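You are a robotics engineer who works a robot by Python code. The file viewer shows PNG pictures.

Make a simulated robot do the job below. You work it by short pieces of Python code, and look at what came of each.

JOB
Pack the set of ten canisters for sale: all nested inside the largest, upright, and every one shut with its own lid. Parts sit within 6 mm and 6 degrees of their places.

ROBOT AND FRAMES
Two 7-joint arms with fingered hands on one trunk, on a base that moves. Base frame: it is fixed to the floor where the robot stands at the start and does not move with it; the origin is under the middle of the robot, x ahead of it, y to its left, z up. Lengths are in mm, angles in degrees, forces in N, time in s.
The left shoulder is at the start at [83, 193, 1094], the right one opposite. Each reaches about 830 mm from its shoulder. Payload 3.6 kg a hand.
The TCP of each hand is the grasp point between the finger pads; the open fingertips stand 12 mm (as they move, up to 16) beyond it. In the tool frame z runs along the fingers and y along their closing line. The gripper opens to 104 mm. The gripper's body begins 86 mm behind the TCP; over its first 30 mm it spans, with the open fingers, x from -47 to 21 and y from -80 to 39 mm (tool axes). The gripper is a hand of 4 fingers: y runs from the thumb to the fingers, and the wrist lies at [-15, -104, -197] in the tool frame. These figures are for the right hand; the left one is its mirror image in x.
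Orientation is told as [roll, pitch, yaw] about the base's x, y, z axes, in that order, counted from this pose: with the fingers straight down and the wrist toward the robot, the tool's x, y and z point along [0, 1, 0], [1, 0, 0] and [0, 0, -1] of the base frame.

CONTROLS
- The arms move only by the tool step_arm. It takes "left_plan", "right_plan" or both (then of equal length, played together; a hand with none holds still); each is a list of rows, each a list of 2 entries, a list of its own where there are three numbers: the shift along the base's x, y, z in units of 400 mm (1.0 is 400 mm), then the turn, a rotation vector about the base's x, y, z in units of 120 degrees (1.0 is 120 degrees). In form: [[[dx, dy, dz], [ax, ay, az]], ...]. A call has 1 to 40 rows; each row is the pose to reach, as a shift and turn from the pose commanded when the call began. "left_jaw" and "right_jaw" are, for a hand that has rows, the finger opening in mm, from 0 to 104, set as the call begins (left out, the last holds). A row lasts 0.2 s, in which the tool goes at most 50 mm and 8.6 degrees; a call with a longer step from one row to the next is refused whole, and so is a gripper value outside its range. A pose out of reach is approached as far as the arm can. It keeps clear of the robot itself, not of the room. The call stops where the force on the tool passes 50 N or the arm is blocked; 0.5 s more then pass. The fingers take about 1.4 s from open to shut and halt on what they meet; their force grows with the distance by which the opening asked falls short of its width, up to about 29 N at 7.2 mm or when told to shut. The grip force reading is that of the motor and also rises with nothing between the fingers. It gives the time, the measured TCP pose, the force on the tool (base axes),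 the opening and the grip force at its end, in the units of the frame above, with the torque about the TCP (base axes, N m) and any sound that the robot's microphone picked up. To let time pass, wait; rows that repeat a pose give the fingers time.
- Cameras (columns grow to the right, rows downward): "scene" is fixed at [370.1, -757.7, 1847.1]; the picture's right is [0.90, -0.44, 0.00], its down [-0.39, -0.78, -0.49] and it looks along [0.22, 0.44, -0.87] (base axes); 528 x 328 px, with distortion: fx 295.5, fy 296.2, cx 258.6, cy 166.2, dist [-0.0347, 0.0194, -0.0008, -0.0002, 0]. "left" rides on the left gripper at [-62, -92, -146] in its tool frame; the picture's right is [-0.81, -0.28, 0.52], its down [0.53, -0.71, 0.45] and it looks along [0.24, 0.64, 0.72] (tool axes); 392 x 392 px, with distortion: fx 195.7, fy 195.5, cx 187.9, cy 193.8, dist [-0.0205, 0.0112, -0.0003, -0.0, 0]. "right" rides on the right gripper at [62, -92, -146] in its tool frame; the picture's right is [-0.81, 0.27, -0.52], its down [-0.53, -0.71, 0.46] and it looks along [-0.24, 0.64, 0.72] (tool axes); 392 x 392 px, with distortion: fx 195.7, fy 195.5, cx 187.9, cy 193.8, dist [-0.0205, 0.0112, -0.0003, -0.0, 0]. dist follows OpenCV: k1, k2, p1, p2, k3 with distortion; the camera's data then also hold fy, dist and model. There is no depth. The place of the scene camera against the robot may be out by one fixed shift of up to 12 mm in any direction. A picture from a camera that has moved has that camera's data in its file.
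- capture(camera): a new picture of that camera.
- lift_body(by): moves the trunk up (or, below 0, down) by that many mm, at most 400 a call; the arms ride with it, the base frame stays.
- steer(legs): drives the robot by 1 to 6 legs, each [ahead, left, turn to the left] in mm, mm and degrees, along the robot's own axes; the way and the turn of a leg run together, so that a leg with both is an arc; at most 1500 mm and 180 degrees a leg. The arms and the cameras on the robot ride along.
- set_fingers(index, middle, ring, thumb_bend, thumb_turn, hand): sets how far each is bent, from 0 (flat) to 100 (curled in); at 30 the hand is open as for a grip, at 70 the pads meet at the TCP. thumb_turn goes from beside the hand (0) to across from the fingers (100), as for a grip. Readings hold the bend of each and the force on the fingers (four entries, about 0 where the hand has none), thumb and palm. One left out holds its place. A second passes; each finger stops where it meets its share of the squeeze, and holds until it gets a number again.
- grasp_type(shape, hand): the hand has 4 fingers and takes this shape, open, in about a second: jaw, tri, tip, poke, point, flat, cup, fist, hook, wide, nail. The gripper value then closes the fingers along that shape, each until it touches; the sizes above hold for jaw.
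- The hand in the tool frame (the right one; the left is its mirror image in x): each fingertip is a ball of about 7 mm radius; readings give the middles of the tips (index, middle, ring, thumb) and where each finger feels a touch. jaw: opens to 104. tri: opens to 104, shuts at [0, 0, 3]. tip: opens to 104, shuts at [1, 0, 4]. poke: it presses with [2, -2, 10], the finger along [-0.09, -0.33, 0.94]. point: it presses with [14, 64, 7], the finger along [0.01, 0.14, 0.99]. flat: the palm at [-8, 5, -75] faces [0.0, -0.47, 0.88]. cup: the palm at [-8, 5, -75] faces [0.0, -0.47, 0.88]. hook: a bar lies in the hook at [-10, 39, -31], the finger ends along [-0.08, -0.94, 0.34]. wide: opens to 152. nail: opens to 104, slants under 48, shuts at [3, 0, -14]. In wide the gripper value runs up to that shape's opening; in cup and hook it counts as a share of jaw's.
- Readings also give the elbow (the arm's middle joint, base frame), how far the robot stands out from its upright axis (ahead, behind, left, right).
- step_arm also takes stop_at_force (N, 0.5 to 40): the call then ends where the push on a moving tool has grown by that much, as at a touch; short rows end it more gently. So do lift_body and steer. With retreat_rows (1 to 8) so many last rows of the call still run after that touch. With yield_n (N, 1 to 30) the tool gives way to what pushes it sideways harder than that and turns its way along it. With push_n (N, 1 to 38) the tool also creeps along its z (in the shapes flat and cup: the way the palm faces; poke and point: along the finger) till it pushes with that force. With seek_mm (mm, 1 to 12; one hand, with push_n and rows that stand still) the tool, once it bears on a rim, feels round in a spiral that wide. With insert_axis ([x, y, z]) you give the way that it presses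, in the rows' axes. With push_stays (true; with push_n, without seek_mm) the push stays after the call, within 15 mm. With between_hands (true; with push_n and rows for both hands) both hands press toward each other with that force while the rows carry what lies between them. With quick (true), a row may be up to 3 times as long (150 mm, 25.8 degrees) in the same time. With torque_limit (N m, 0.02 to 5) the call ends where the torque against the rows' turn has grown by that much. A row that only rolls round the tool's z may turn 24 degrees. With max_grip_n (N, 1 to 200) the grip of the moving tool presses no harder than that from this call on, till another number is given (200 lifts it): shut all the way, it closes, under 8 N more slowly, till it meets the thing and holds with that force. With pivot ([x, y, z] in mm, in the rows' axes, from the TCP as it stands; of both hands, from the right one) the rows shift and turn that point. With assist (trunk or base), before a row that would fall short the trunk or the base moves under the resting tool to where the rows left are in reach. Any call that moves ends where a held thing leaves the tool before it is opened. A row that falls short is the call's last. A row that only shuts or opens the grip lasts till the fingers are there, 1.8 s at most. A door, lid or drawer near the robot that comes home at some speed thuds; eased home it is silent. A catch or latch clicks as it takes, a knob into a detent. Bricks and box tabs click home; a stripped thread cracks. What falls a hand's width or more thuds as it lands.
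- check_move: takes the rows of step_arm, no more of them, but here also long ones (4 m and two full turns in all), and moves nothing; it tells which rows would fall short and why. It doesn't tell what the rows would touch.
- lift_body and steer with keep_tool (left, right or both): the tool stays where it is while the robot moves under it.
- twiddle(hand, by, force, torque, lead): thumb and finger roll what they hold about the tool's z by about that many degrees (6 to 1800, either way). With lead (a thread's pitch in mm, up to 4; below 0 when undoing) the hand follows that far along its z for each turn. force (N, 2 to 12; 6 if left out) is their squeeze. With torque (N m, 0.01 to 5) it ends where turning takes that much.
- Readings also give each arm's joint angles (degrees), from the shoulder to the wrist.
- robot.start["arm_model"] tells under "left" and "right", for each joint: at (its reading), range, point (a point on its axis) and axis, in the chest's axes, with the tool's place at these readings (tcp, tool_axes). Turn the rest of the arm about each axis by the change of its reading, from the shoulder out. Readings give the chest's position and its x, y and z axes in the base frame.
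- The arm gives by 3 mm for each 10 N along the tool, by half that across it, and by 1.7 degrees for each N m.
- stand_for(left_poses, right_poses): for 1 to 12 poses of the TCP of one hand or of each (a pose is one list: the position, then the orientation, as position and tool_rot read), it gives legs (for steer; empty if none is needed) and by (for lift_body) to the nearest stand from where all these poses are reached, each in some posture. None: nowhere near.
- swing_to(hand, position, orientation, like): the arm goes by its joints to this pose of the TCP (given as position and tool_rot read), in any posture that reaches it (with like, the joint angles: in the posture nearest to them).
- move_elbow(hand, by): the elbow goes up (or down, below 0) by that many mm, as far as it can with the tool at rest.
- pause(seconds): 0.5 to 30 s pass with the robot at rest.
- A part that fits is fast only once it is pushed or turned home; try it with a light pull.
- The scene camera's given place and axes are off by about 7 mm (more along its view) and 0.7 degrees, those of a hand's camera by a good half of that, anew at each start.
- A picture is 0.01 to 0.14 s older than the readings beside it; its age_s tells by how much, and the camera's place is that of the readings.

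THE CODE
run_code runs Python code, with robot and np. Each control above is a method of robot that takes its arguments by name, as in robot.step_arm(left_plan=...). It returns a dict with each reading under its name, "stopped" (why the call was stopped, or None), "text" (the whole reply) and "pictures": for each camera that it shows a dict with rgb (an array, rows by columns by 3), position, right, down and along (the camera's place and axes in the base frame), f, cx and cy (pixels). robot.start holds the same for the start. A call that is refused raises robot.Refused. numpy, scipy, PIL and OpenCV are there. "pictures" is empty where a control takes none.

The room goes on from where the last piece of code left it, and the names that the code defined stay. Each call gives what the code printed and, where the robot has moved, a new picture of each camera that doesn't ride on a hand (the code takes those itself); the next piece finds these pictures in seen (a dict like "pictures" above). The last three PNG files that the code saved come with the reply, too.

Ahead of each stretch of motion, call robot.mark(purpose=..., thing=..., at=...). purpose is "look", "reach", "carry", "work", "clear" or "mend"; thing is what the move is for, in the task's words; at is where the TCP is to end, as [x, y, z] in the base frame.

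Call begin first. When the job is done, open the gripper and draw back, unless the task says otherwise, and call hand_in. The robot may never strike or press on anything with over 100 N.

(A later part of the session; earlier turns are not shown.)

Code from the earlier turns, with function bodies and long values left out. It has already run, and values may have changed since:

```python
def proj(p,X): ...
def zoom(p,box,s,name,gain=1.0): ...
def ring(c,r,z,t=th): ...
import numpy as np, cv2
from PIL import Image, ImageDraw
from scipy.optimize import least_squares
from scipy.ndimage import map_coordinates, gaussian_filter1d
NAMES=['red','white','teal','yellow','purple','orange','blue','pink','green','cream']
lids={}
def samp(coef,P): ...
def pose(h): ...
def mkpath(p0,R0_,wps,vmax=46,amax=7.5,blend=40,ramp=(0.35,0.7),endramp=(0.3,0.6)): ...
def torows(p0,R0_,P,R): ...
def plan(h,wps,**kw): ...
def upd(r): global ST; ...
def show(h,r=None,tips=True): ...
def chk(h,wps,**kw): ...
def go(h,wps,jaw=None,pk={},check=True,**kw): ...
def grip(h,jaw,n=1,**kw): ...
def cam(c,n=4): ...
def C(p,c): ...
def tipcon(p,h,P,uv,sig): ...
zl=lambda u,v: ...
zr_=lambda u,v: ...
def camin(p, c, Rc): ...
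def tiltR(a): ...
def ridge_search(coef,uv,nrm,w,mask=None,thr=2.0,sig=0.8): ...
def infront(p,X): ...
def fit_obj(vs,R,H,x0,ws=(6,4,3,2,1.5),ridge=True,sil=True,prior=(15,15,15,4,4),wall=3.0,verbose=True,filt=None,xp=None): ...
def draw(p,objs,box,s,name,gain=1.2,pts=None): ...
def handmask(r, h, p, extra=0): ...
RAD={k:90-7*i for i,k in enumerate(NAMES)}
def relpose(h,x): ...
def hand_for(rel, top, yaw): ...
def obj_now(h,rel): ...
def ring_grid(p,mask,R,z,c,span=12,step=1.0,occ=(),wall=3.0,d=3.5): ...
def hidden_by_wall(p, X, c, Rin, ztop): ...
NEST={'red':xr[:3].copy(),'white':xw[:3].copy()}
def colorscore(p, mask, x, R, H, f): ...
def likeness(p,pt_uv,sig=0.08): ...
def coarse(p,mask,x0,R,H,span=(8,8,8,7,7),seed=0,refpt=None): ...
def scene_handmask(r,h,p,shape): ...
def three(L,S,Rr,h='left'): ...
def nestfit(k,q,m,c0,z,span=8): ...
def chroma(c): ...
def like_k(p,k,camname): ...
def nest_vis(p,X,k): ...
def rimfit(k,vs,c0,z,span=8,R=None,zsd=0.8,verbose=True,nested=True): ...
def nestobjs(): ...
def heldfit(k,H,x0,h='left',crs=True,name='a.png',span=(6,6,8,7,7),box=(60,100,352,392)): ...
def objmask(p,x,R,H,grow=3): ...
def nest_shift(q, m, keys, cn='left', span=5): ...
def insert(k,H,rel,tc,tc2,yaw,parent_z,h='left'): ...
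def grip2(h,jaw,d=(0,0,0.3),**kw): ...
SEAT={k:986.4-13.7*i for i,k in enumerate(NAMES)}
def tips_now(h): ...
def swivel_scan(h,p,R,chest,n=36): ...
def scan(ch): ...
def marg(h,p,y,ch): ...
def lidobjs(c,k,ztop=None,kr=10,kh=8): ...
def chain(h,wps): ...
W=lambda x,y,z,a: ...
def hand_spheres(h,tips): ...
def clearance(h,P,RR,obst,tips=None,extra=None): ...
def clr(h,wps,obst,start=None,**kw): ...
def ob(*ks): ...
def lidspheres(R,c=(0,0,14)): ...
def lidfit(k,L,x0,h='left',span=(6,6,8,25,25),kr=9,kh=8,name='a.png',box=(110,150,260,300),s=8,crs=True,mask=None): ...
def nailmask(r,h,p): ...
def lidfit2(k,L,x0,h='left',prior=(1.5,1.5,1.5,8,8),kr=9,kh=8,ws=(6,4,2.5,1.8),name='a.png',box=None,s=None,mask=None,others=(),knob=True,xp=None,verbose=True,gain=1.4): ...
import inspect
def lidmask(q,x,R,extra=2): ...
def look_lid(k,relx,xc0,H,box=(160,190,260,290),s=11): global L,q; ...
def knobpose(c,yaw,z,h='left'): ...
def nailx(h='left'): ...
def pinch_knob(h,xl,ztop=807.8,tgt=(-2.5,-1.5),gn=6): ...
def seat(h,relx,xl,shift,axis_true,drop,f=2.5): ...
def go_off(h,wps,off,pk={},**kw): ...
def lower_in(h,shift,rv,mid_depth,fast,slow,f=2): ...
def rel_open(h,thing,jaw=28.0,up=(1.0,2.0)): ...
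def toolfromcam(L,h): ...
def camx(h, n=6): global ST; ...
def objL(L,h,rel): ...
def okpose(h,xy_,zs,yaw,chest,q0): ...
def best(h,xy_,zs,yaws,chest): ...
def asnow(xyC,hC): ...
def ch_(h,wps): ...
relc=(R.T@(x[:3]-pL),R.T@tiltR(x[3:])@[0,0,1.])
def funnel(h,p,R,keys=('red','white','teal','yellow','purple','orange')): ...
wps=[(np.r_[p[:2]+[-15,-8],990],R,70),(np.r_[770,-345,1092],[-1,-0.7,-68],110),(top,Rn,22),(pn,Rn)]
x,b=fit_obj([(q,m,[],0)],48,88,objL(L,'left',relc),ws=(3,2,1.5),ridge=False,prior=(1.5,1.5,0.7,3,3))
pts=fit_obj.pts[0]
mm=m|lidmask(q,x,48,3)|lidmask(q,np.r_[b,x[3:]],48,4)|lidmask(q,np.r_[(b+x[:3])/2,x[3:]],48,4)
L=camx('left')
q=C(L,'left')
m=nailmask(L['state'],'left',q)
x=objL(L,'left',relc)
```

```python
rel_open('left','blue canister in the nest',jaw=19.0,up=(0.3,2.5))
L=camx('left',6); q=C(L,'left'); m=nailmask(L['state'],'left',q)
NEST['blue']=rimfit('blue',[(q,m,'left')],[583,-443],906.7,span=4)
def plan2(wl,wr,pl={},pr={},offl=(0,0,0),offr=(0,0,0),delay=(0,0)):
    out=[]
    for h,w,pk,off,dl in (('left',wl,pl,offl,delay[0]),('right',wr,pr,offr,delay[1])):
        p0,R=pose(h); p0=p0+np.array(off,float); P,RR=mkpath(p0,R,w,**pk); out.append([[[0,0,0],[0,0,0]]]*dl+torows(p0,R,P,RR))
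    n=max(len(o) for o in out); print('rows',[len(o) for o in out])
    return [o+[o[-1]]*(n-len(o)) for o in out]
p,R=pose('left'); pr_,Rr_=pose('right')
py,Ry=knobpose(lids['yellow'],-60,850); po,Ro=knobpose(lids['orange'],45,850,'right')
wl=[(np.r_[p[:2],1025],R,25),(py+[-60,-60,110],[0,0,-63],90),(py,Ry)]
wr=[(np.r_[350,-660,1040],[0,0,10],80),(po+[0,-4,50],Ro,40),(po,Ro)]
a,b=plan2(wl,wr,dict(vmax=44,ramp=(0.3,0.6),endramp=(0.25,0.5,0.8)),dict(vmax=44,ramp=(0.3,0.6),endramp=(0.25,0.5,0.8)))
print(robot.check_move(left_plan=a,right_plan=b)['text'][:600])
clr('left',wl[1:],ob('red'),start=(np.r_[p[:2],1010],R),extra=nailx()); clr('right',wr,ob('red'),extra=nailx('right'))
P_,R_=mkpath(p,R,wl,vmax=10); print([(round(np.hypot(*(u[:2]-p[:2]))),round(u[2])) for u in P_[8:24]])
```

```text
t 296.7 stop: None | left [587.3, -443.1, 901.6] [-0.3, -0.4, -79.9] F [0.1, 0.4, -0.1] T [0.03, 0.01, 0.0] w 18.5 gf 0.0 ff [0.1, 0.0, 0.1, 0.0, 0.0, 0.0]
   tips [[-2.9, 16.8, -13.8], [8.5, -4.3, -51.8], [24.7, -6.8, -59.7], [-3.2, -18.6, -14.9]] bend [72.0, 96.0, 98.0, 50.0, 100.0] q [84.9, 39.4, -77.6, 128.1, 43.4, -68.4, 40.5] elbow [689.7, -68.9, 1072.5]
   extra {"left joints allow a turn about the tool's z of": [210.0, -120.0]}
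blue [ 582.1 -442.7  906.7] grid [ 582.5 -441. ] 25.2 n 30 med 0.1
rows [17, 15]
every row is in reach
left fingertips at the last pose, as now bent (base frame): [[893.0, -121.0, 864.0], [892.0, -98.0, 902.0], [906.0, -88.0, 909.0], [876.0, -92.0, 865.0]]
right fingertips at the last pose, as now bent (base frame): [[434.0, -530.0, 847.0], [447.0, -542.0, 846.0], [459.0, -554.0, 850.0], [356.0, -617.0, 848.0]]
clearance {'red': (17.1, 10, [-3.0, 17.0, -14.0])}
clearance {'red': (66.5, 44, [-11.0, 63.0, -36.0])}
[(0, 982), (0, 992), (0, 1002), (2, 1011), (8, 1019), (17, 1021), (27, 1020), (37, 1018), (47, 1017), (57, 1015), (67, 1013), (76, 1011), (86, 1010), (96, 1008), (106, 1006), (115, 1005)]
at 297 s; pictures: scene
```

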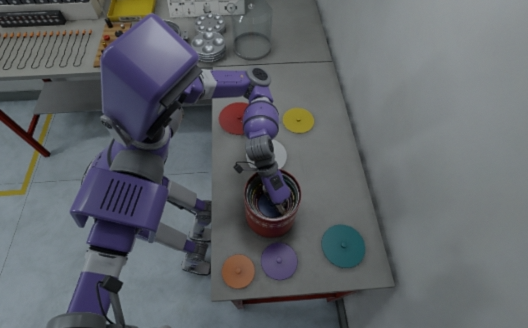

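```python
robot.mark(purpose='reach',thing='orange lid (right hand), yellow lid (left hand)',at=[round(po[0]),round(po[1]),801])
r=upd(robot.grasp_type(shape='nail',hand='right'))
a,b=plan2(wl,wr,dict(vmax=44,ramp=(0.25,0.5,0.75),endramp=(0.25,0.5,0.8)),dict(vmax=40,ramp=(0.3,0.6),endramp=(0.25,0.5,0.8)))
r=upd(robot.step_arm(left_plan=a,right_plan=b,right_jaw=26.0)); show('left'); show('right')
Rr=camx('right'); q=C(Rr,'right')
x,rr=lidfit2('orange',Rr,np.r_[lids['orange'][:2],807.8,0,0],h='right',name='a.png',prior=(6,6,0.5,0.01,0.01),kr=9.3,kh=9.3,gain=1.3,ws=(8,6,4,2.5,1.8))
m=nailmask(Rr['state'],'right',q); im=Rr['rgb'].copy(); im[m&~cv2.erode(m.astype(np.uint8),np.ones((3,3),np.uint8)).astype(bool)]=(0,255,0)
Image.fromarray(im).resize((1176,1176),Image.BICUBIC).save('b.png')
```

```text
rows [17, 15]
t 301.6 stop: None | left [888.6, -106.8, 848.6] [-0.4, 0.0, -60.1] F [0.0, 0.6, -0.6] T [0.01, -0.02, 0.04] w 18.4 gf 0.0 ff [0.0, 0.0, 0.1, 0.0, 0.0, 0.1]
   tips [[-1.7, 17.5, -13.4], [7.7, -3.6, -47.7], [24.8, -6.8, -55.3], [-3.0, -17.8, -15.6]] bend [72.0, 93.0, 95.0, 50.0, 100.0] q [70.5, 82.2, -66.9, 87.2, 108.7, -35.6, -37.5] elbow [623.2, 135.8, 1157.5]
   extra {"left joints allow a turn about the tool's z of": [100.0, -10.0], "right joints allow a turn about the tool's z of": [50.0, -210.0]}
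t 301.6 stop: None | right [399.3, -575.7, 849.5] [0.2, -0.2, 45.1] F [0.1, -0.3, 0.7] T [0.01, -0.01, 0.04] w 26.7 gf 0.1 ff [0.0, 0.1, 0.0, 0.0, 0.1, 0.1]
   tips [[2.0, 20.0, -14.2], [-8.9, -4.6, -47.4], [-24.5, -7.0, -56.6], [1.9, -20.9, -15.3]] bend [71.0, 93.0, 95.0, 50.0, 100.0] q [17.7, 71.7, -14.3, 127.5, 88.6, -56.5, -47.4] elbow [47.7, -671.7, 1089.5]
   extra {"left joints allow a turn about the tool's z of": [100.0, -10.0], "right joints allow a turn about the tool's z of": [50.0, -210.0]}
orange lid [ 395.5 -575.7  808.1    0.     0. ] n 130 med 0.26 sd [0.21 0.15 0.33 0.01 0.01] rel [ 1.9 -2.8 42.5] [ 0.003  0.003 -1.   ]
at 302 s; pictures: scene, a.png, b.png
```

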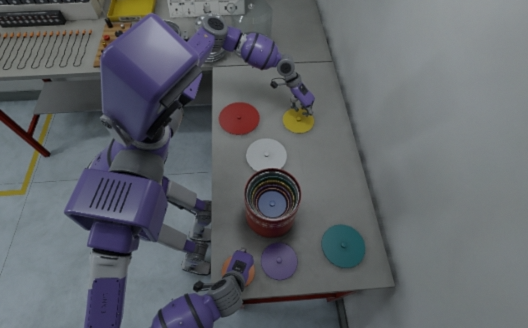

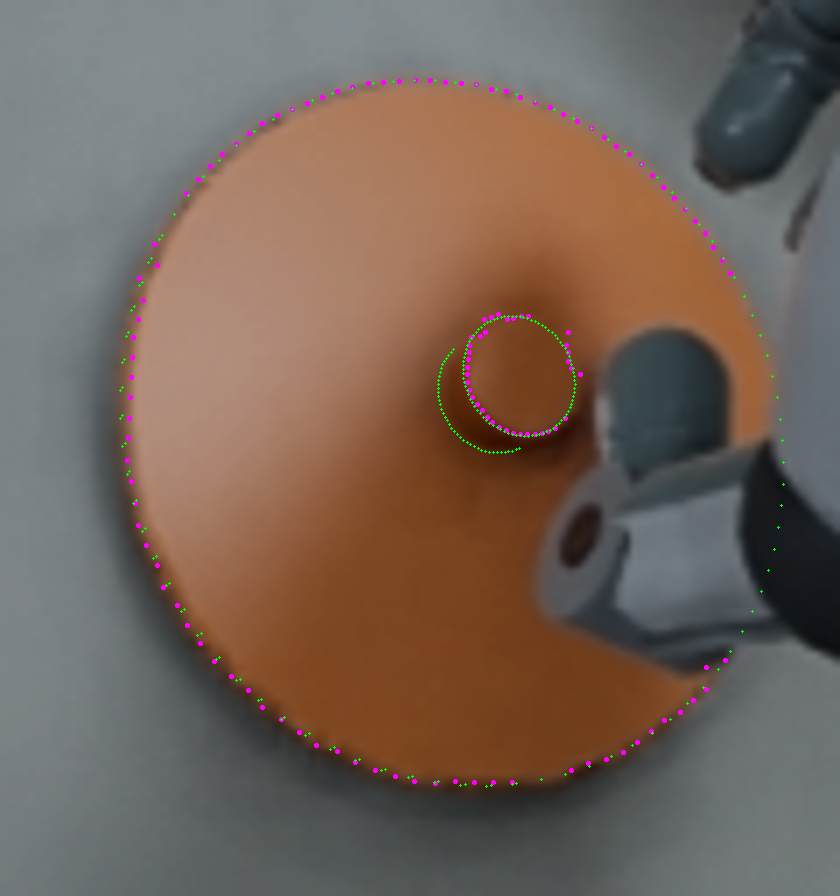

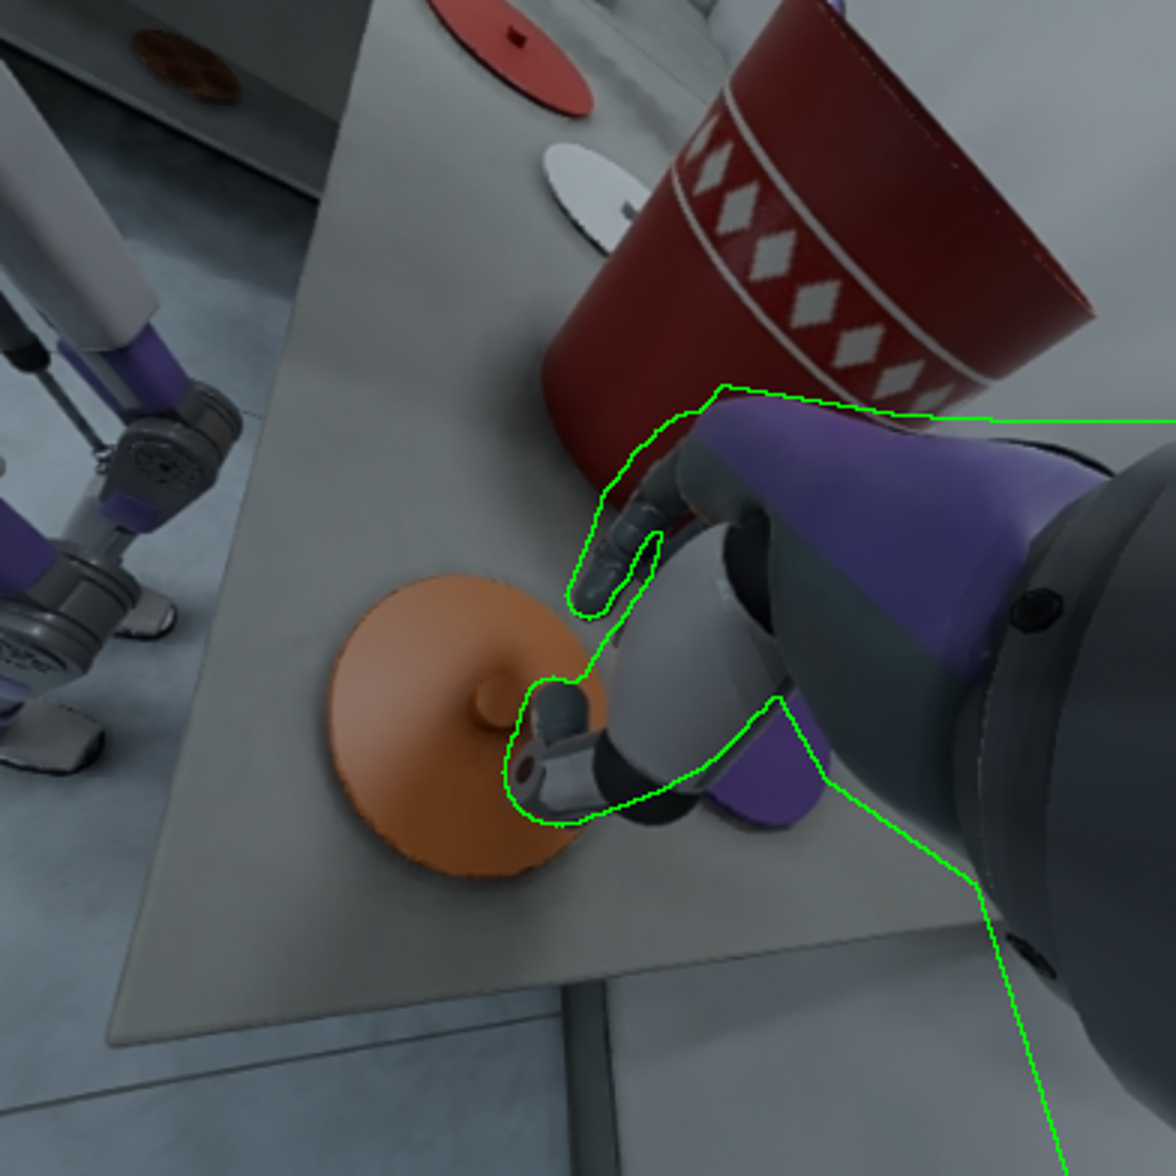

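```python
_nm=nailmask
def nailmask(r,h,p,_nm=_nm):
    m=_nm(r,h,p).astype(np.uint8)
    if h=='right': cv2.circle(m,(218,257),21,1,-1); cv2.fillPoly(m,[np.array([(205,200),(260,200),(260,245),(235,268),(200,250)],np.int32)],1)
    else: cv2.circle(m,(156,281),27,1,-1); cv2.fillPoly(m,[np.array([(100,200),(170,200),(175,280),(140,300),(100,258)],np.int32)],1)
    return m>0
pinch_knob('right',x,gn=7,tgt=(-2.7,-1.0))
Rr=camx('right'); q=C(Rr,'right')
xl,relo=lidfit2('orange',Rr,np.r_[x[:3],0,0],h='right',name='a.png',prior=(3,3,1,3,3),kr=9.3,kh=9.3,gain=1.5); relpick=relo
```

```text
t 303.0 stop: None | right [395.6, -574.9, 807.5] [0.0, 0.2, 45.0] F [-0.2, 0.4, 0.1] T [-0.02, 0.0, -0.01] w 26.7 gf 0.0 ff [0.0, 0.0, 0.0, 0.0, 0.0, 0.0]
   tips [[2.0, 20.0, -14.2], [-8.9, -4.6, -47.4], [-24.5, -7.0, -56.6], [1.9, -20.9, -15.3]] bend [71.0, 93.0, 95.0, 50.0, 100.0] q [17.7, 66.8, -18.8, 122.7, 83.9, -55.4, -51.3] elbow [50.8, -659.8, 1064.1]
   extra {"right joints allow a turn about the tool's z of": [140.0, -210.0]}
t 304.4 stop: stopped in row 4 (right hand): the force on the tool changed by as much as was asked; the commanded pose now lies on the row's line, as far along as the tool got | right [396.8, -576.4, 802.6] [0.0, 0.2, 45.0] F [0.6, 1.1, 1.9] T [0.0, 0.02, 0.0] w 26.3 gf 0.0 ff [1.7, 0.1, 0.1, 0.1, 0.0, 0.0]
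   extra {'right_touch': [[6.2, 15.8, -7.4], None, None, None], "right joints allow a turn about the tool's z of": [140.0, -210.0], 'stopped in row 4 (right hand)': "the force on the tool changed by as much as was asked; the commanded pose now lies on the row's line, as far along as the tool got"}
t 306.6 stop: None | right [395.5, -576.8, 799.8] [0.0, 0.1, 45.0] F [-1.4, 0.2, 3.8] T [0.08, -0.04, 0.03] w 14.0 gf 6.8 ff [10.2, 0.1, 0.1, 0.2, 8.6, 0.1]
   tips [[3.1, 13.7, -13.9], [-9.5, -2.1, -58.6], [-24.4, -4.7, -65.1], [2.5, -15.7, -14.5]] bend [74.0, 100.0, 100.0, 50.0, 100.0] q [17.6, 66.1, -19.3, 121.7, 83.7, -55.1, -52.3] elbow [52.2, -657.2, 1057.8]
   extra {'left_mean force': [0.37, -0.15, -0.13], 'right_mean force': [-0.54, -0.68, 4.18], 'right_touch': [[3.8, 11.0, -11.4], None, None, [3.9, -9.9, -15.6]], "right joints allow a turn about the tool's z of": [140.0, -210.0]}
orange lid [ 3.927e+02 -5.756e+02  8.087e+02 -3.000e-01  4.000e-01] n 90 med 0.13 sd [0.24 0.15 0.47 0.52 0.62] rel [ 2.9 -1.6 -8.1] [-0.001  0.007 -1.   ]
at 307 s; pictures: scene, a.png
```

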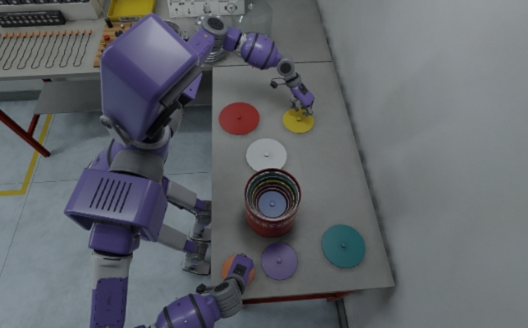

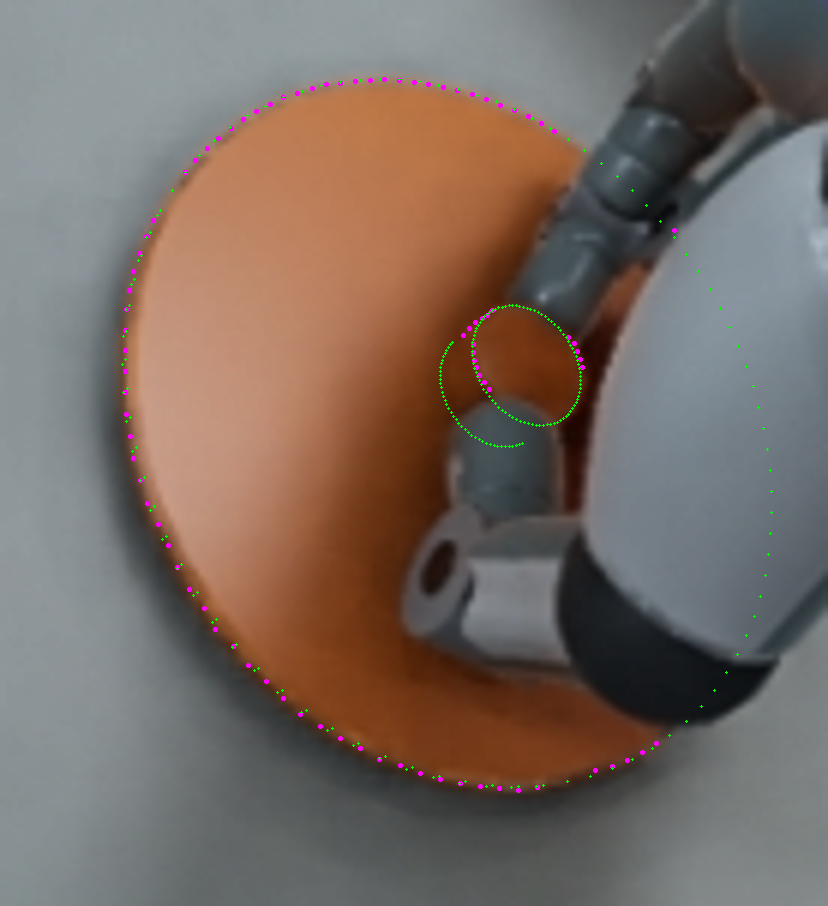

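```python
def to_nest(h,k,relx,yaw,via,hover=30,ztop=1018,**kw):
    p,R=pose(h); pn,Rn=hand_for(relx,[NEST[k][0],NEST[k][1],SEAT[k]+hover],yaw)
    zt=max(ztop,pn[2]+12)
    wps=[(p+[0,0,22],None,10)]+via+[(np.r_[pn[:2],zt],Rn,min(22,(zt-pn[2])*0.9)),(pn,Rn)]
    clr(h,wps[:-1],ob('red'),extra=np.r_[nailx(h),lidspheres(RAD[k],(0,-1,-4))]); print(chk(h,wps+[(pn-[0,0,hover],Rn)]))
    P_,R_=mkpath(p,R,wps,vmax=8); print([(round(np.hypot(*(u[:2]-pn[:2]))),round(u[2])) for u in P_[-14:]])
    print(funnel(h,pn-[0,0,hover-3],Rn,[kk for kk in NAMES[:NAMES.index(k)]]))
    return wps,pn
p,R=pose('right'); relo=(relpick[0]+[0,0,0.5],np.array([0.005,0.012,-1])/np.linalg.norm([0.005,0.012,1]))
wps,pn=to_nest('right','orange',relo,50,[(np.r_[p[:2]+[20,12],1022],R,80)])
```

```text
clearance {'red': (29.9, 42, [-20.0, -48.0, -4.0])}
every row is in reach
[(24, 1018), (17, 1018), (9, 1015), (3, 1010), (1, 1003), (0, 995), (0, 987), (0, 979), (0, 971), (0, 963), (0, 955), (0, 947), (0, 943), (0, 940)]
{'red': (28.8, [8.0, 52.0, -38.0]), 'white': (21.7, [8.0, 52.0, -38.0]), 'teal': (12.8, [8.0, 52.0, -38.0]), 'yellow': (5.5, [8.0, 52.0, -38.0]), 'purple': (5.8, [6.0, 46.0, -27.0])}
at 307 s; pictures: scene
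```

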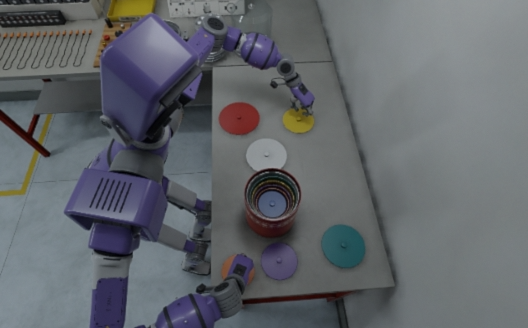

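```python
robot.mark(purpose='carry',thing='orange lid onto the orange canister in the nest',at=(pn-[0,0,27]).round().tolist())
r=go('right',wps,pk=dict(vmax=38,ramp=(0.2,0.25,0.45,0.7),endramp=(0.2,0.35,0.5,0.7)))
def look_nest(h,k,relx,gain=1.8,prior=(3,3,0.6,5,5)):
    global L,q,mm
    L=camx(h,8); q=C(L,h)
    xl,r2=lidfit2(k,L,objL(L,h,relx),h=h,name='a.png',prior=prior,kr=9.3,kh=9.3,gain=gain,ws=(4,3,2.5,1.8))
    mm=nailmask(L['state'],h,q)|lidmask(q,xl,RAD[k],2)
    fits={}
    for kk in NAMES[:NAMES.index(k)+1]:
        fits[kk]=rimfit(kk,[(q,mm,h)],NEST[kk][:2],SEAT[kk],span=3); 
    pts=rimfit.pts.get(0)
    uv=proj(q,ring(NEST[k][:2],RAD[k]+20,SEAT[k]+25)); lo=np.clip(uv.min(0),0,392).astype(int); hi=np.clip(uv.max(0),0,392).astype(int)
    draw(q,[(xl,RAD[k],0.1)]+[(np.r_[fits[kk],0,0],RAD[kk],0.1) for kk in fits],(lo[0],lo[1],hi[0],hi[1]),max(3,int(1250/max(hi-lo))),'b.png',gain=gain,pts=pts)
    print('offset',(xl[:3]-fits[k]).round(1),'diffs',{kk:(fits[kk]-NEST[kk]).round(1).tolist() for kk in fits})
    return xl,r2,fits
xl,relo,fits=look_nest('right','orange',relo)
```

```text
t 310.6 stop: None | right [585.2, -444.4, 941.1] [0.4, -0.7, 50.3] F [0.0, 0.3, -0.6] T [-0.03, 0.01, 0.03] w 14.1 gf 3.4 ff [3.4, 0.1, 0.0, 0.1, 3.6, 0.1]
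   tips [[3.2, 12.7, -13.5], [-9.0, -4.0, -54.9], [-25.9, -5.0, -61.9], [2.3, -16.4, -15.2]] bend [74.0, 98.0, 100.0, 50.0, 100.0] q [70.7, 31.7, -47.5, 118.1, 72.4, -81.5, -16.5] elbow [291.6, -654.6, 1015.2]
   extra {'right_touch': [[3.8, 7.6, -14.1], None, None, [2.7, -11.3, -14.9]], "right joints allow a turn about the tool's z of": [80.0, -180.0]}
orange lid [ 583.8 -443.5  948.1   -1.7    1.7] n 85 med 0.11 sd [0.25 0.17 0.43 0.47 0.62] rel [ 2.1 -0.8 -7.2] [ 0.003  0.054 -0.999]
red [ 582.6 -439.8  988.4] grid [ 583.6 -438.8] 48.1 n 75 med 0.2
white [ 583.2 -438.2  973.7] grid [ 583.7 -437.4] 25.6 n 60 med 0.19
teal [ 584.  -443.7  960.5] grid [ 583.7 -443.4] 13.0 n 35 med 0.21
yellow [ 583.8 -442.8  945.2] grid [ 585.9 -439.8] 20.6 n 35 med 0.13
purple [ 581.  -446.2  932. ] grid [ 581.2 -445.9] 11.8 n 15 med 0.22
orange [ 584.6 -444.6  917.9] grid [ 584.6 -443.9] 12.5 n 24 med 0.36
offset [-0.8  1.1 30.2] diffs {'red': [0.1, -0.4, 2.4], 'white': [0.1, 1.7, 0.5], 'teal': [-0.8, -0.4, 1.8], 'yellow': [0.9, 1.5, -0.2], 'purple': [-0.8, -0.9, 0.5], 'orange': [2.5, 0.3, 0.1]}
at 311 s; pictures: scene, a.png, b.png
```

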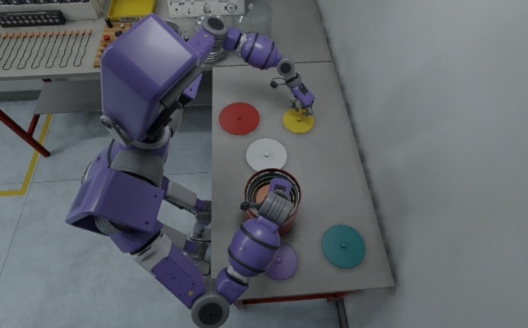

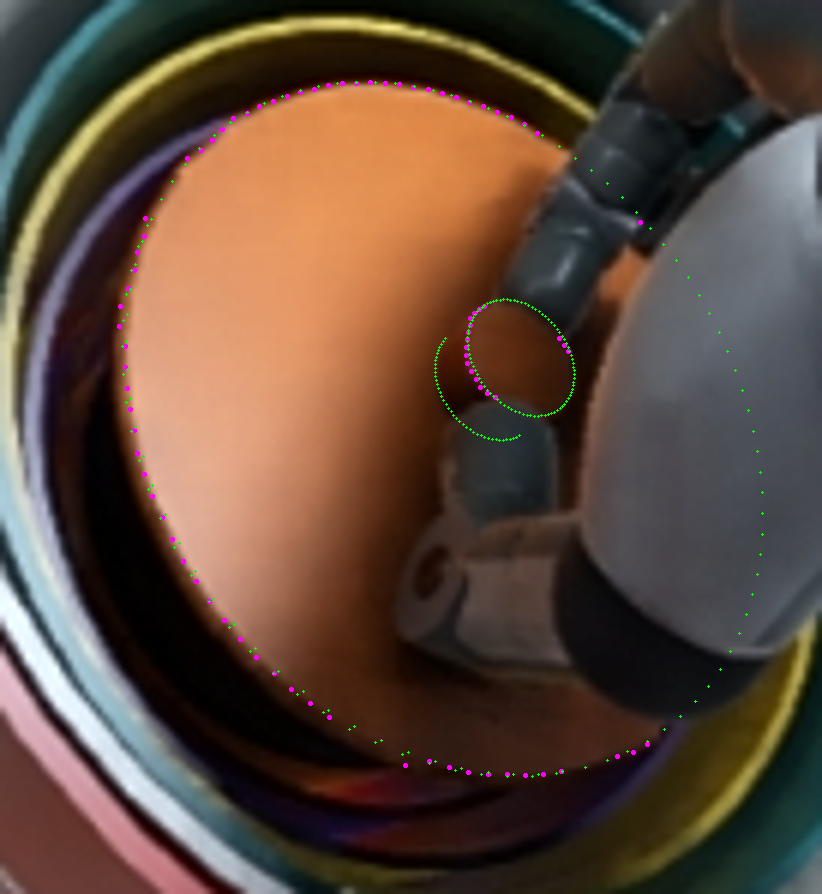

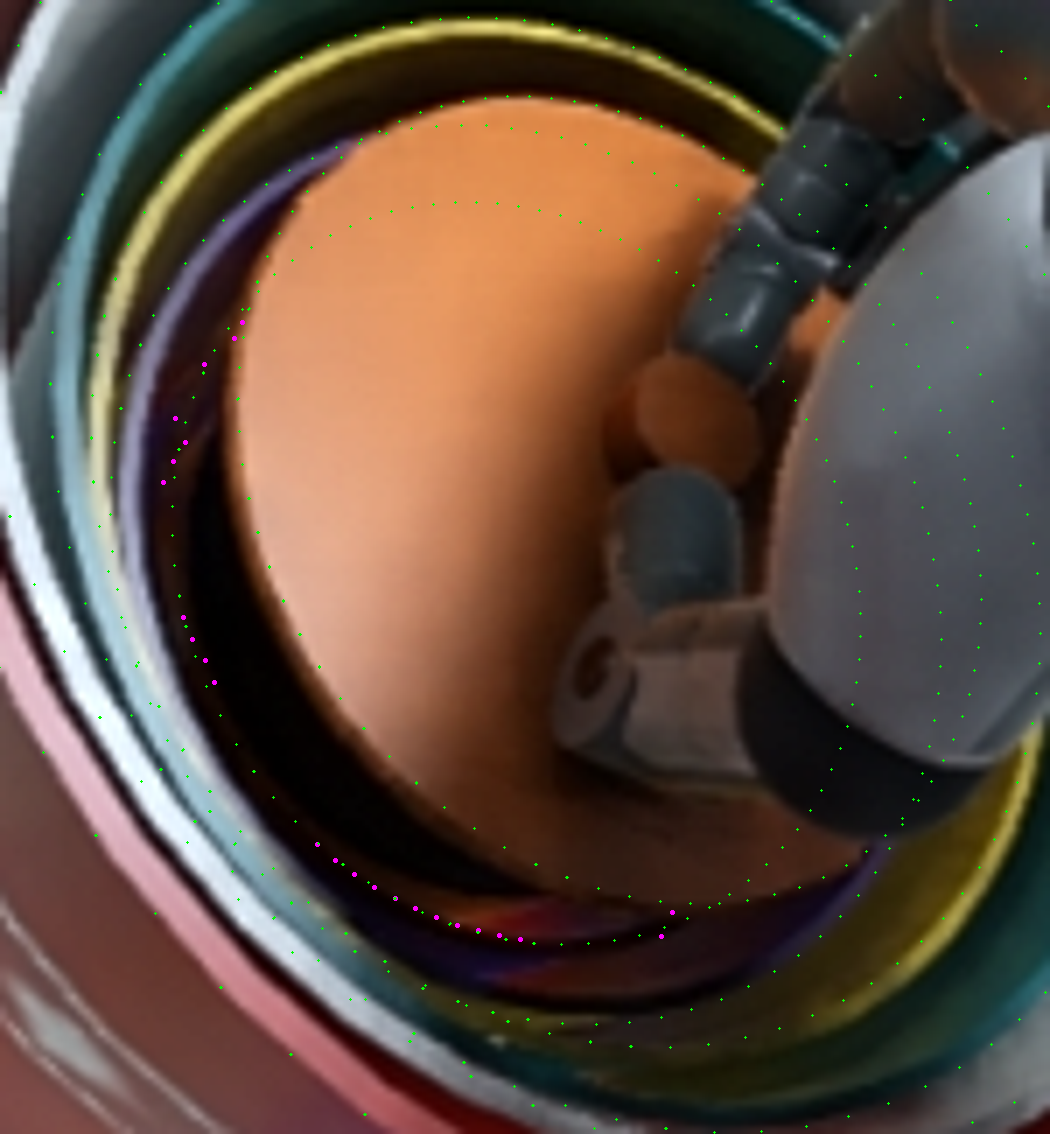

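```python
def nest_reg(q,mm,keys,name='b.png',gain=2.0,extra=(),box=None,rot=False):
    t=np.linspace(0,2*np.pi,150,endpoint=False); d=np.zeros(3); Hh_,Ww=q['f32'].shape[:2]
    for w in (3,2,1.5):
        obs=[]
        for k in keys:
            X=ring(NEST[k][:2],RAD[k]-1.3,SEAT[k],t)+d; ok=infront(q,X)&nest_vis(q,X-d,k)
            if ok.sum()<3: continue
            X=X[ok]; tt=t[ok]; uv=proj(q,X); tg=proj(q,X+0.3*np.c_[-np.sin(tt),np.cos(tt),0*tt])-uv; tg/=np.linalg.norm(tg,axis=1,keepdims=True); nr=np.c_[tg[:,1],-tg[:,0]]
            # leave out the side on which the rims crowd
            c=q['position'][:2]-NEST[k][:2]; c/=np.linalg.norm(c); far=(np.cos(tt)*c[0]+np.sin(tt)*c[1])<0.62
            e,o,st=ridge_search(q['coef'],uv,nr,w,mm,thr=4); o&=far
            if o.sum(): obs.append((k,X[o]-d,e[o],nr[o]))
        raw=lambda d:np.concatenate([((proj(q,X+d)-e)*n).sum(1) for k,X,e,n in obs])
        s=least_squares(lambda d:np.r_[raw(d)/0.4,d/1.5],d,loss='soft_l1'); d=s.x
    print('nest seen at',d.round(2),'med',np.median(np.abs(raw(d))).round(2),{k:(len(e),round(float(np.median(((proj(q,X+d)-e)*n).sum(1))),2)) for k,X,e,n in obs})
    box=box or (20,90,260,360)
    draw(q,[(np.r_[NEST[k][:2]+d[:2],SEAT[k]+d[2],0,0],RAD[k],0.01) for k in NEST if k in keys or k==NAMES[NAMES.index(keys[-1])+1]]+list(extra),box,5,name,gain=gain,pts=np.concatenate([o[2] for o in obs]))
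    return d
d=nest_reg(q,mm,['white','teal','yellow','purple'],gain=2.5)
print('offset',(xl[:3]-np.r_[NEST['orange'][:2],SEAT['orange']]-d).round(1))
zoom(L,(60,180,200,320),9,'c.png',6)
```

```text
nest seen at [-0.98 -0.46  2.41] med 0.12 {'white': (60, 0.3), 'teal': (39, -0.1), 'yellow': (57, -0.3), 'purple': (21, -0.51)}
offset [ 2.7  1.9 27.8]
at 311 s; pictures: b.png, c.png
```

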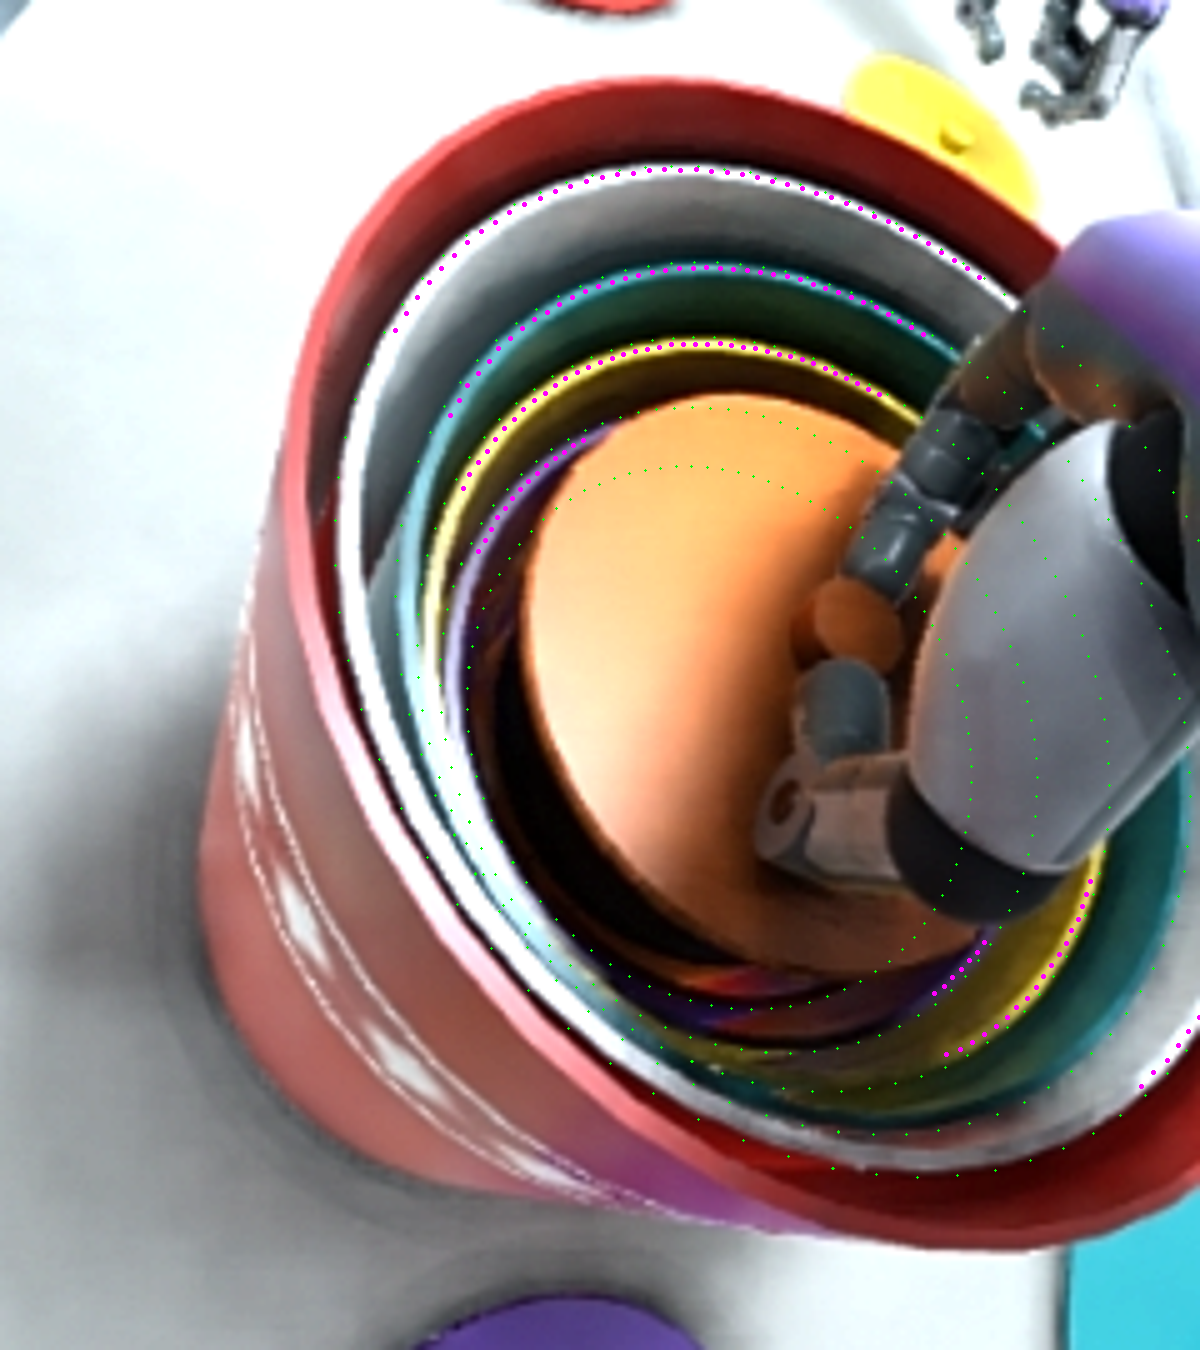

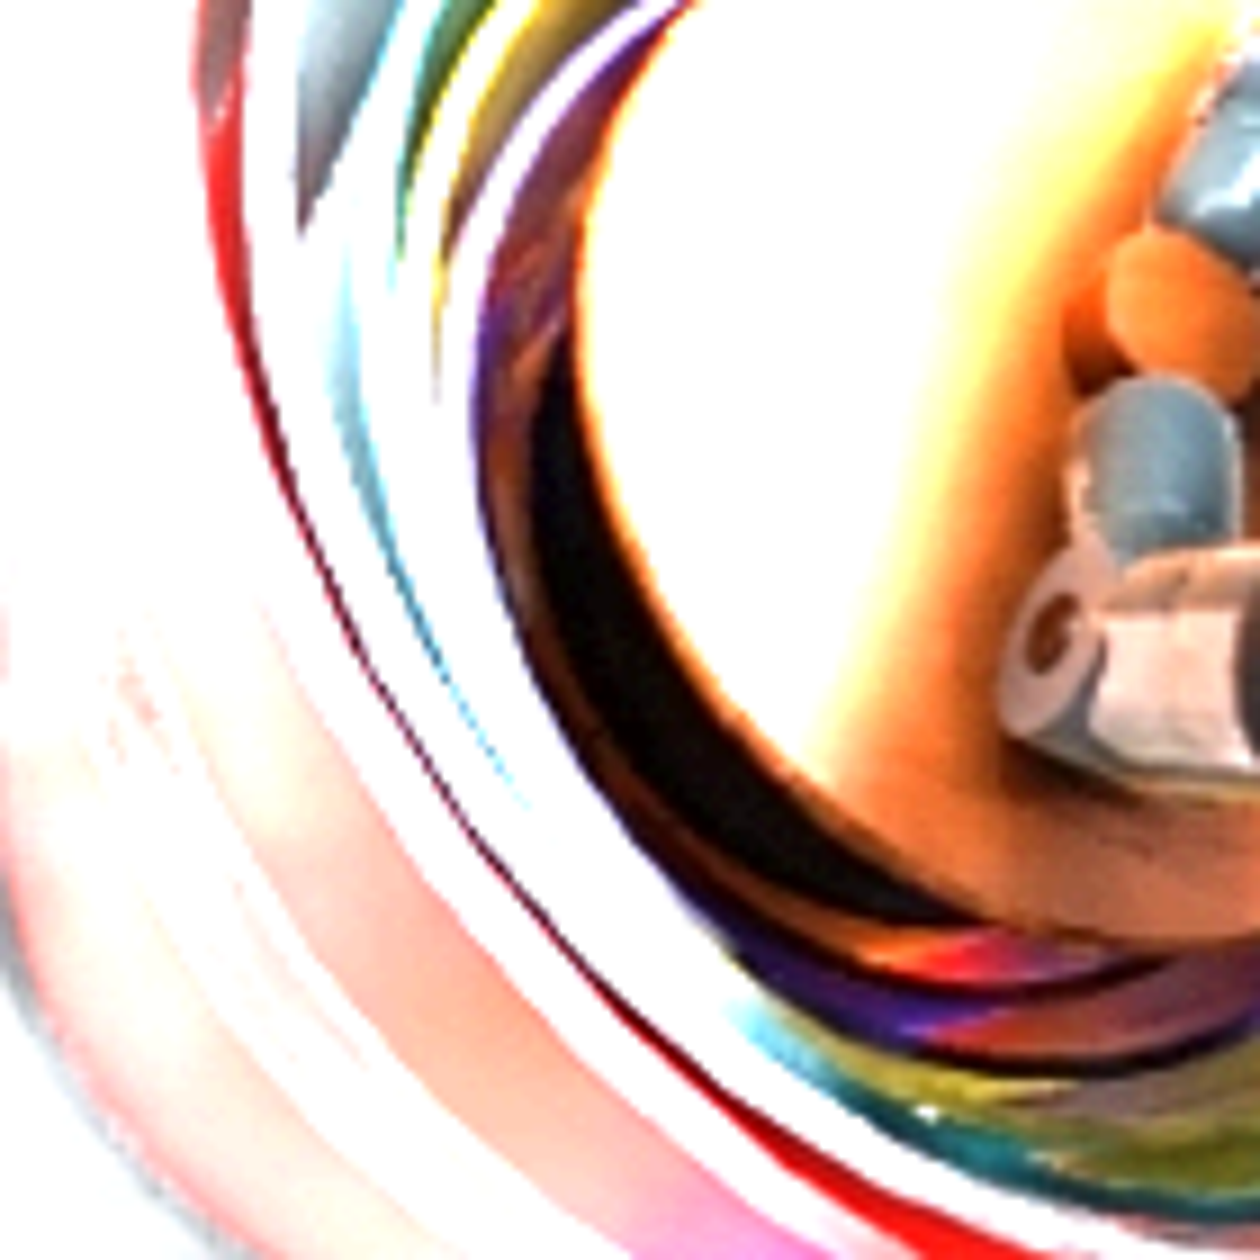

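```python
def inner_fit(q,mm,k,c0,z,wall=2.5,arc=75,ch=None,name='b.png',gain=5,box=None):
    cd=q['position'][:2]-np.array(c0[:2]); a0=np.arctan2(cd[1],cd[0]); t=a0+np.radians(np.linspace(-arc,arc,61)); c=np.array(c0[:2],float); Ri=RAD[k]-wall
    for w in (3.5,2):
        X=ring(c,Ri,z,t); uv=proj(q,X); n=proj(q,ring(c,Ri+1,z,t))-uv; tg=proj(q,ring(c,Ri,z,t+0.01))-uv; tg/=np.linalg.norm(tg,axis=1,keepdims=True)
        nr=np.c_[tg[:,1],-tg[:,0]]; nr*=np.sign((nr*n).sum(1))[:,None]
        s=np.arange(-w-2,w+2.01,0.2); pr=0
        for o in(-1,0,1): pr=pr+samp(q['coef'],uv[:,None]+nr[:,None]*s[None,:,None]+o*tg[:,None])/3
        pr=pr.mean(-1) if ch is None else pr@np.array(ch,float)
        g=gaussian_filter1d(pr,2.5,axis=1,order=1,mode='nearest'); g[:,np.abs(s)>w]=-1e9; j=g.argmax(1); e=uv+nr*s[j][:,None]
        ok=(np.abs(s[j])<w-0.1)&~mm[np.clip(e[:,1].round().astype(int),0,391),np.clip(e[:,0].round().astype(int),0,391)]
        raw=lambda c:((proj(q,ring(c,Ri,z,t[ok]))-e[ok])*nr[ok]).sum(1)
        c=least_squares(lambda c:raw(c)/0.4,c,loss='cauchy').x
    print(k,'inner edge centre',c.round(1),'z',z,'n',ok.sum(),'med',np.median(np.abs(raw(c))).round(2))
    if name:
        lo=np.clip(uv.min(0)-20,0,392).astype(int); hi=np.clip(uv.max(0)+20,0,392).astype(int)
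        draw(q,[(np.r_[c,z,0,0],Ri,0.01)],box or (lo[0],lo[1],hi[0],hi[1]),max(3,int(1100/max(hi-lo))),name,gain=gain,pts=e[ok])
    return c
for z in (917.9,919.5):
    c=inner_fit(q,mm,'orange',NEST['orange'][:2],z,ch=(1,0,0)); print('offset',(xl[:2]-c).round(1))
xf,_=lidfit2('orange',L,xl,h='right',name=None,prior=(3,3,5,5,5),kr=9.3,kh=9.3,ws=(2.5,1.8))
```

```text
orange inner edge centre [ 579.5 -447.6] z 917.9 n 54 med 0.54
offset [4.2 4.1]
orange inner edge centre [ 582.5 -444.2] z 919.5 n 40 med 0.38
offset [1.2 0.7]
orange lid [ 584.  -443.3  947.5   -1.2    1.9] n 86 med 0.1 sd [0.3  0.2  0.59 0.55 0.6 ] rel [ 2.  -0.6 -6.6] [-0.005  0.05  -0.999]
at 311 s; pictures: b.png
```

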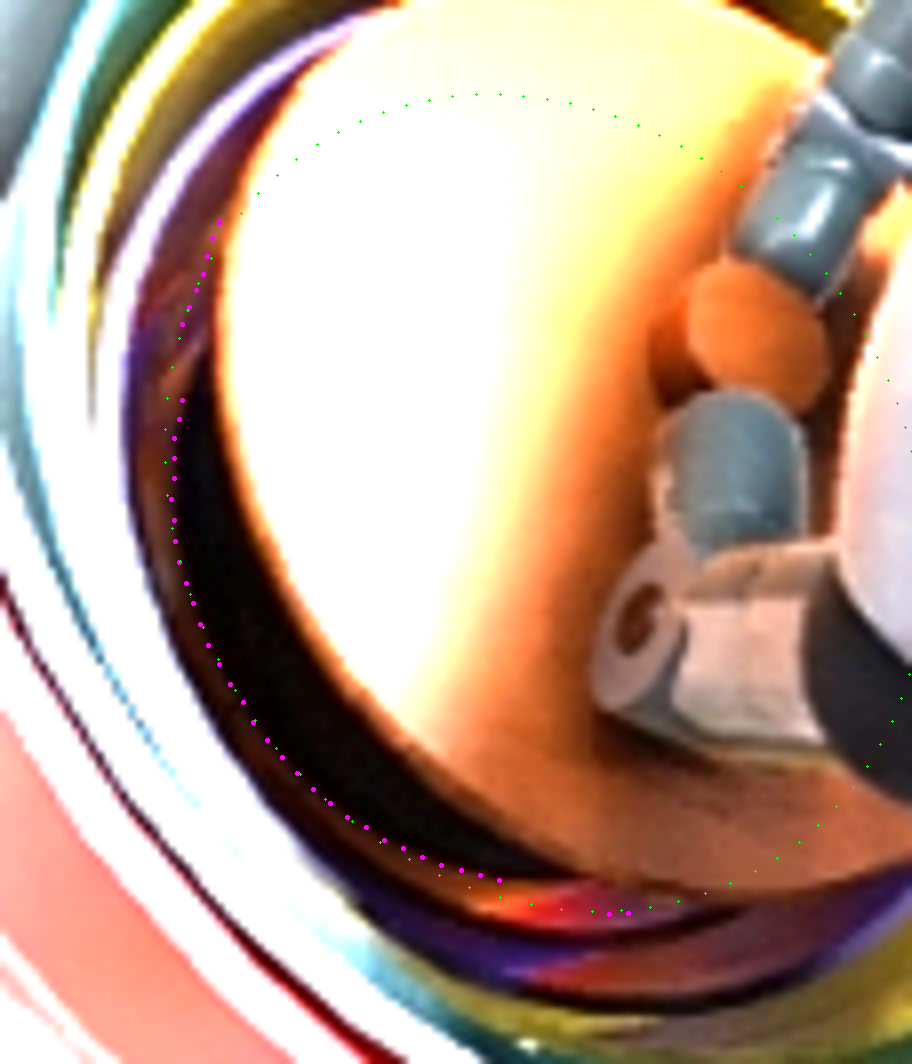

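```python
def seat2(h,relx,shift,axis_true,gap,f=2.5,more=9):
    p,R=pose(h); a=np.array(axis_true,float); a/=np.linalg.norm(a)
    v=R@a; ax=np.cross(v,[0,0,1.]); s=np.linalg.norm(ax); rv=ax/s*np.degrees(np.arctan2(s,v[2])) if s>1e-9 else np.zeros(3)
    piv=R@(relx[0]+np.array([0,0,0.]))
    n=max(1,int(np.ceil((gap-3)/5))); zs=list(-np.linspace(0,gap-3,n+1)[1:])
    while zs[-1]>-gap-more+1: zs.append(zs[-1]-2.5)
    fr=[min(1,(i+1)/min(2,n)) for i in range(len(zs))]
    rows=[[[shift[0]*g/400,shift[1]*g/400,float(z)/400],[float(u) for u in rv*g/120]] for z,g in zip(zs,fr)]
    r=upd(robot.step_arm(**{h+'_plan':rows},pivot=[float(u) for u in piv],stop_at_force=f)); show(h); print('went down',round(p[2]-pose(h)[0][2],1)); return r
seat2('right',relo,(-1.9,-1.1),(0.002,0.043,-1),21)
L=camx('right',8); q=C(L,'right'); x=objL(L,'right',relo); print(x)
xl2,_=lidfit2('orange',L,x,h='right',name='a.png',prior=(2,2,0.6,5,5),kr=9.3,kh=9.3,gain=2.5,ws=(3,2.5,1.8))
zoom(L,(50,120,280,350),5,'b.png',3)
```

```text
t 313.0 stop: stopped in row 9 (right hand): the force on the tool changed by as much as was asked; the commanded pose now lies on the row's line, as far along as the tool got | right [584.1, -445.9, 914.5] [-0.1, -2.3, 50.3] F [-0.1, -0.5, 0.7] T [0.01, 0.02, 0.03] w 14.6 gf 4.3 ff [4.4, 0.0, 0.1, 0.0, 5.1, 0.1]
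   tips [[3.5, 12.9, -13.6], [-8.8, -2.7, -55.0], [-25.6, -5.2, -63.3], [2.3, -16.4, -15.2]] bend [74.0, 98.0, 100.0, 50.0, 100.0] q [66.6, 33.2, -48.0, 117.6, 70.5, -77.3, -20.1] elbow [279.0, -648.5, 1006.7]
   extra {'right_touch': [[3.7, 8.2, -13.9], None, None, [3.4, -11.6, -13.7]], "right joints allow a turn about the tool's z of": [80.0, -180.0], 'stopped in row 9 (right hand)': "the force on the tool changed by as much as was asked; the commanded pose now lies on the row's line, as far along as the tool got"}
went down 26.6
[ 5.81920632e+02 -4.44818370e+02  9.21411759e+02 -7.69803200e-01
  3.07330770e-01]
orange lid [ 5.819e+02 -4.450e+02  9.210e+02 -5.000e-01  6.000e-01] n 84 med 0.23 sd [0.27 0.22 0.4  0.52 0.67] rel [ 1.9 -0.9 -6.8] [-0.005  0.053 -0.999]
at 313 s; pictures: scene, a.png, b.png
```

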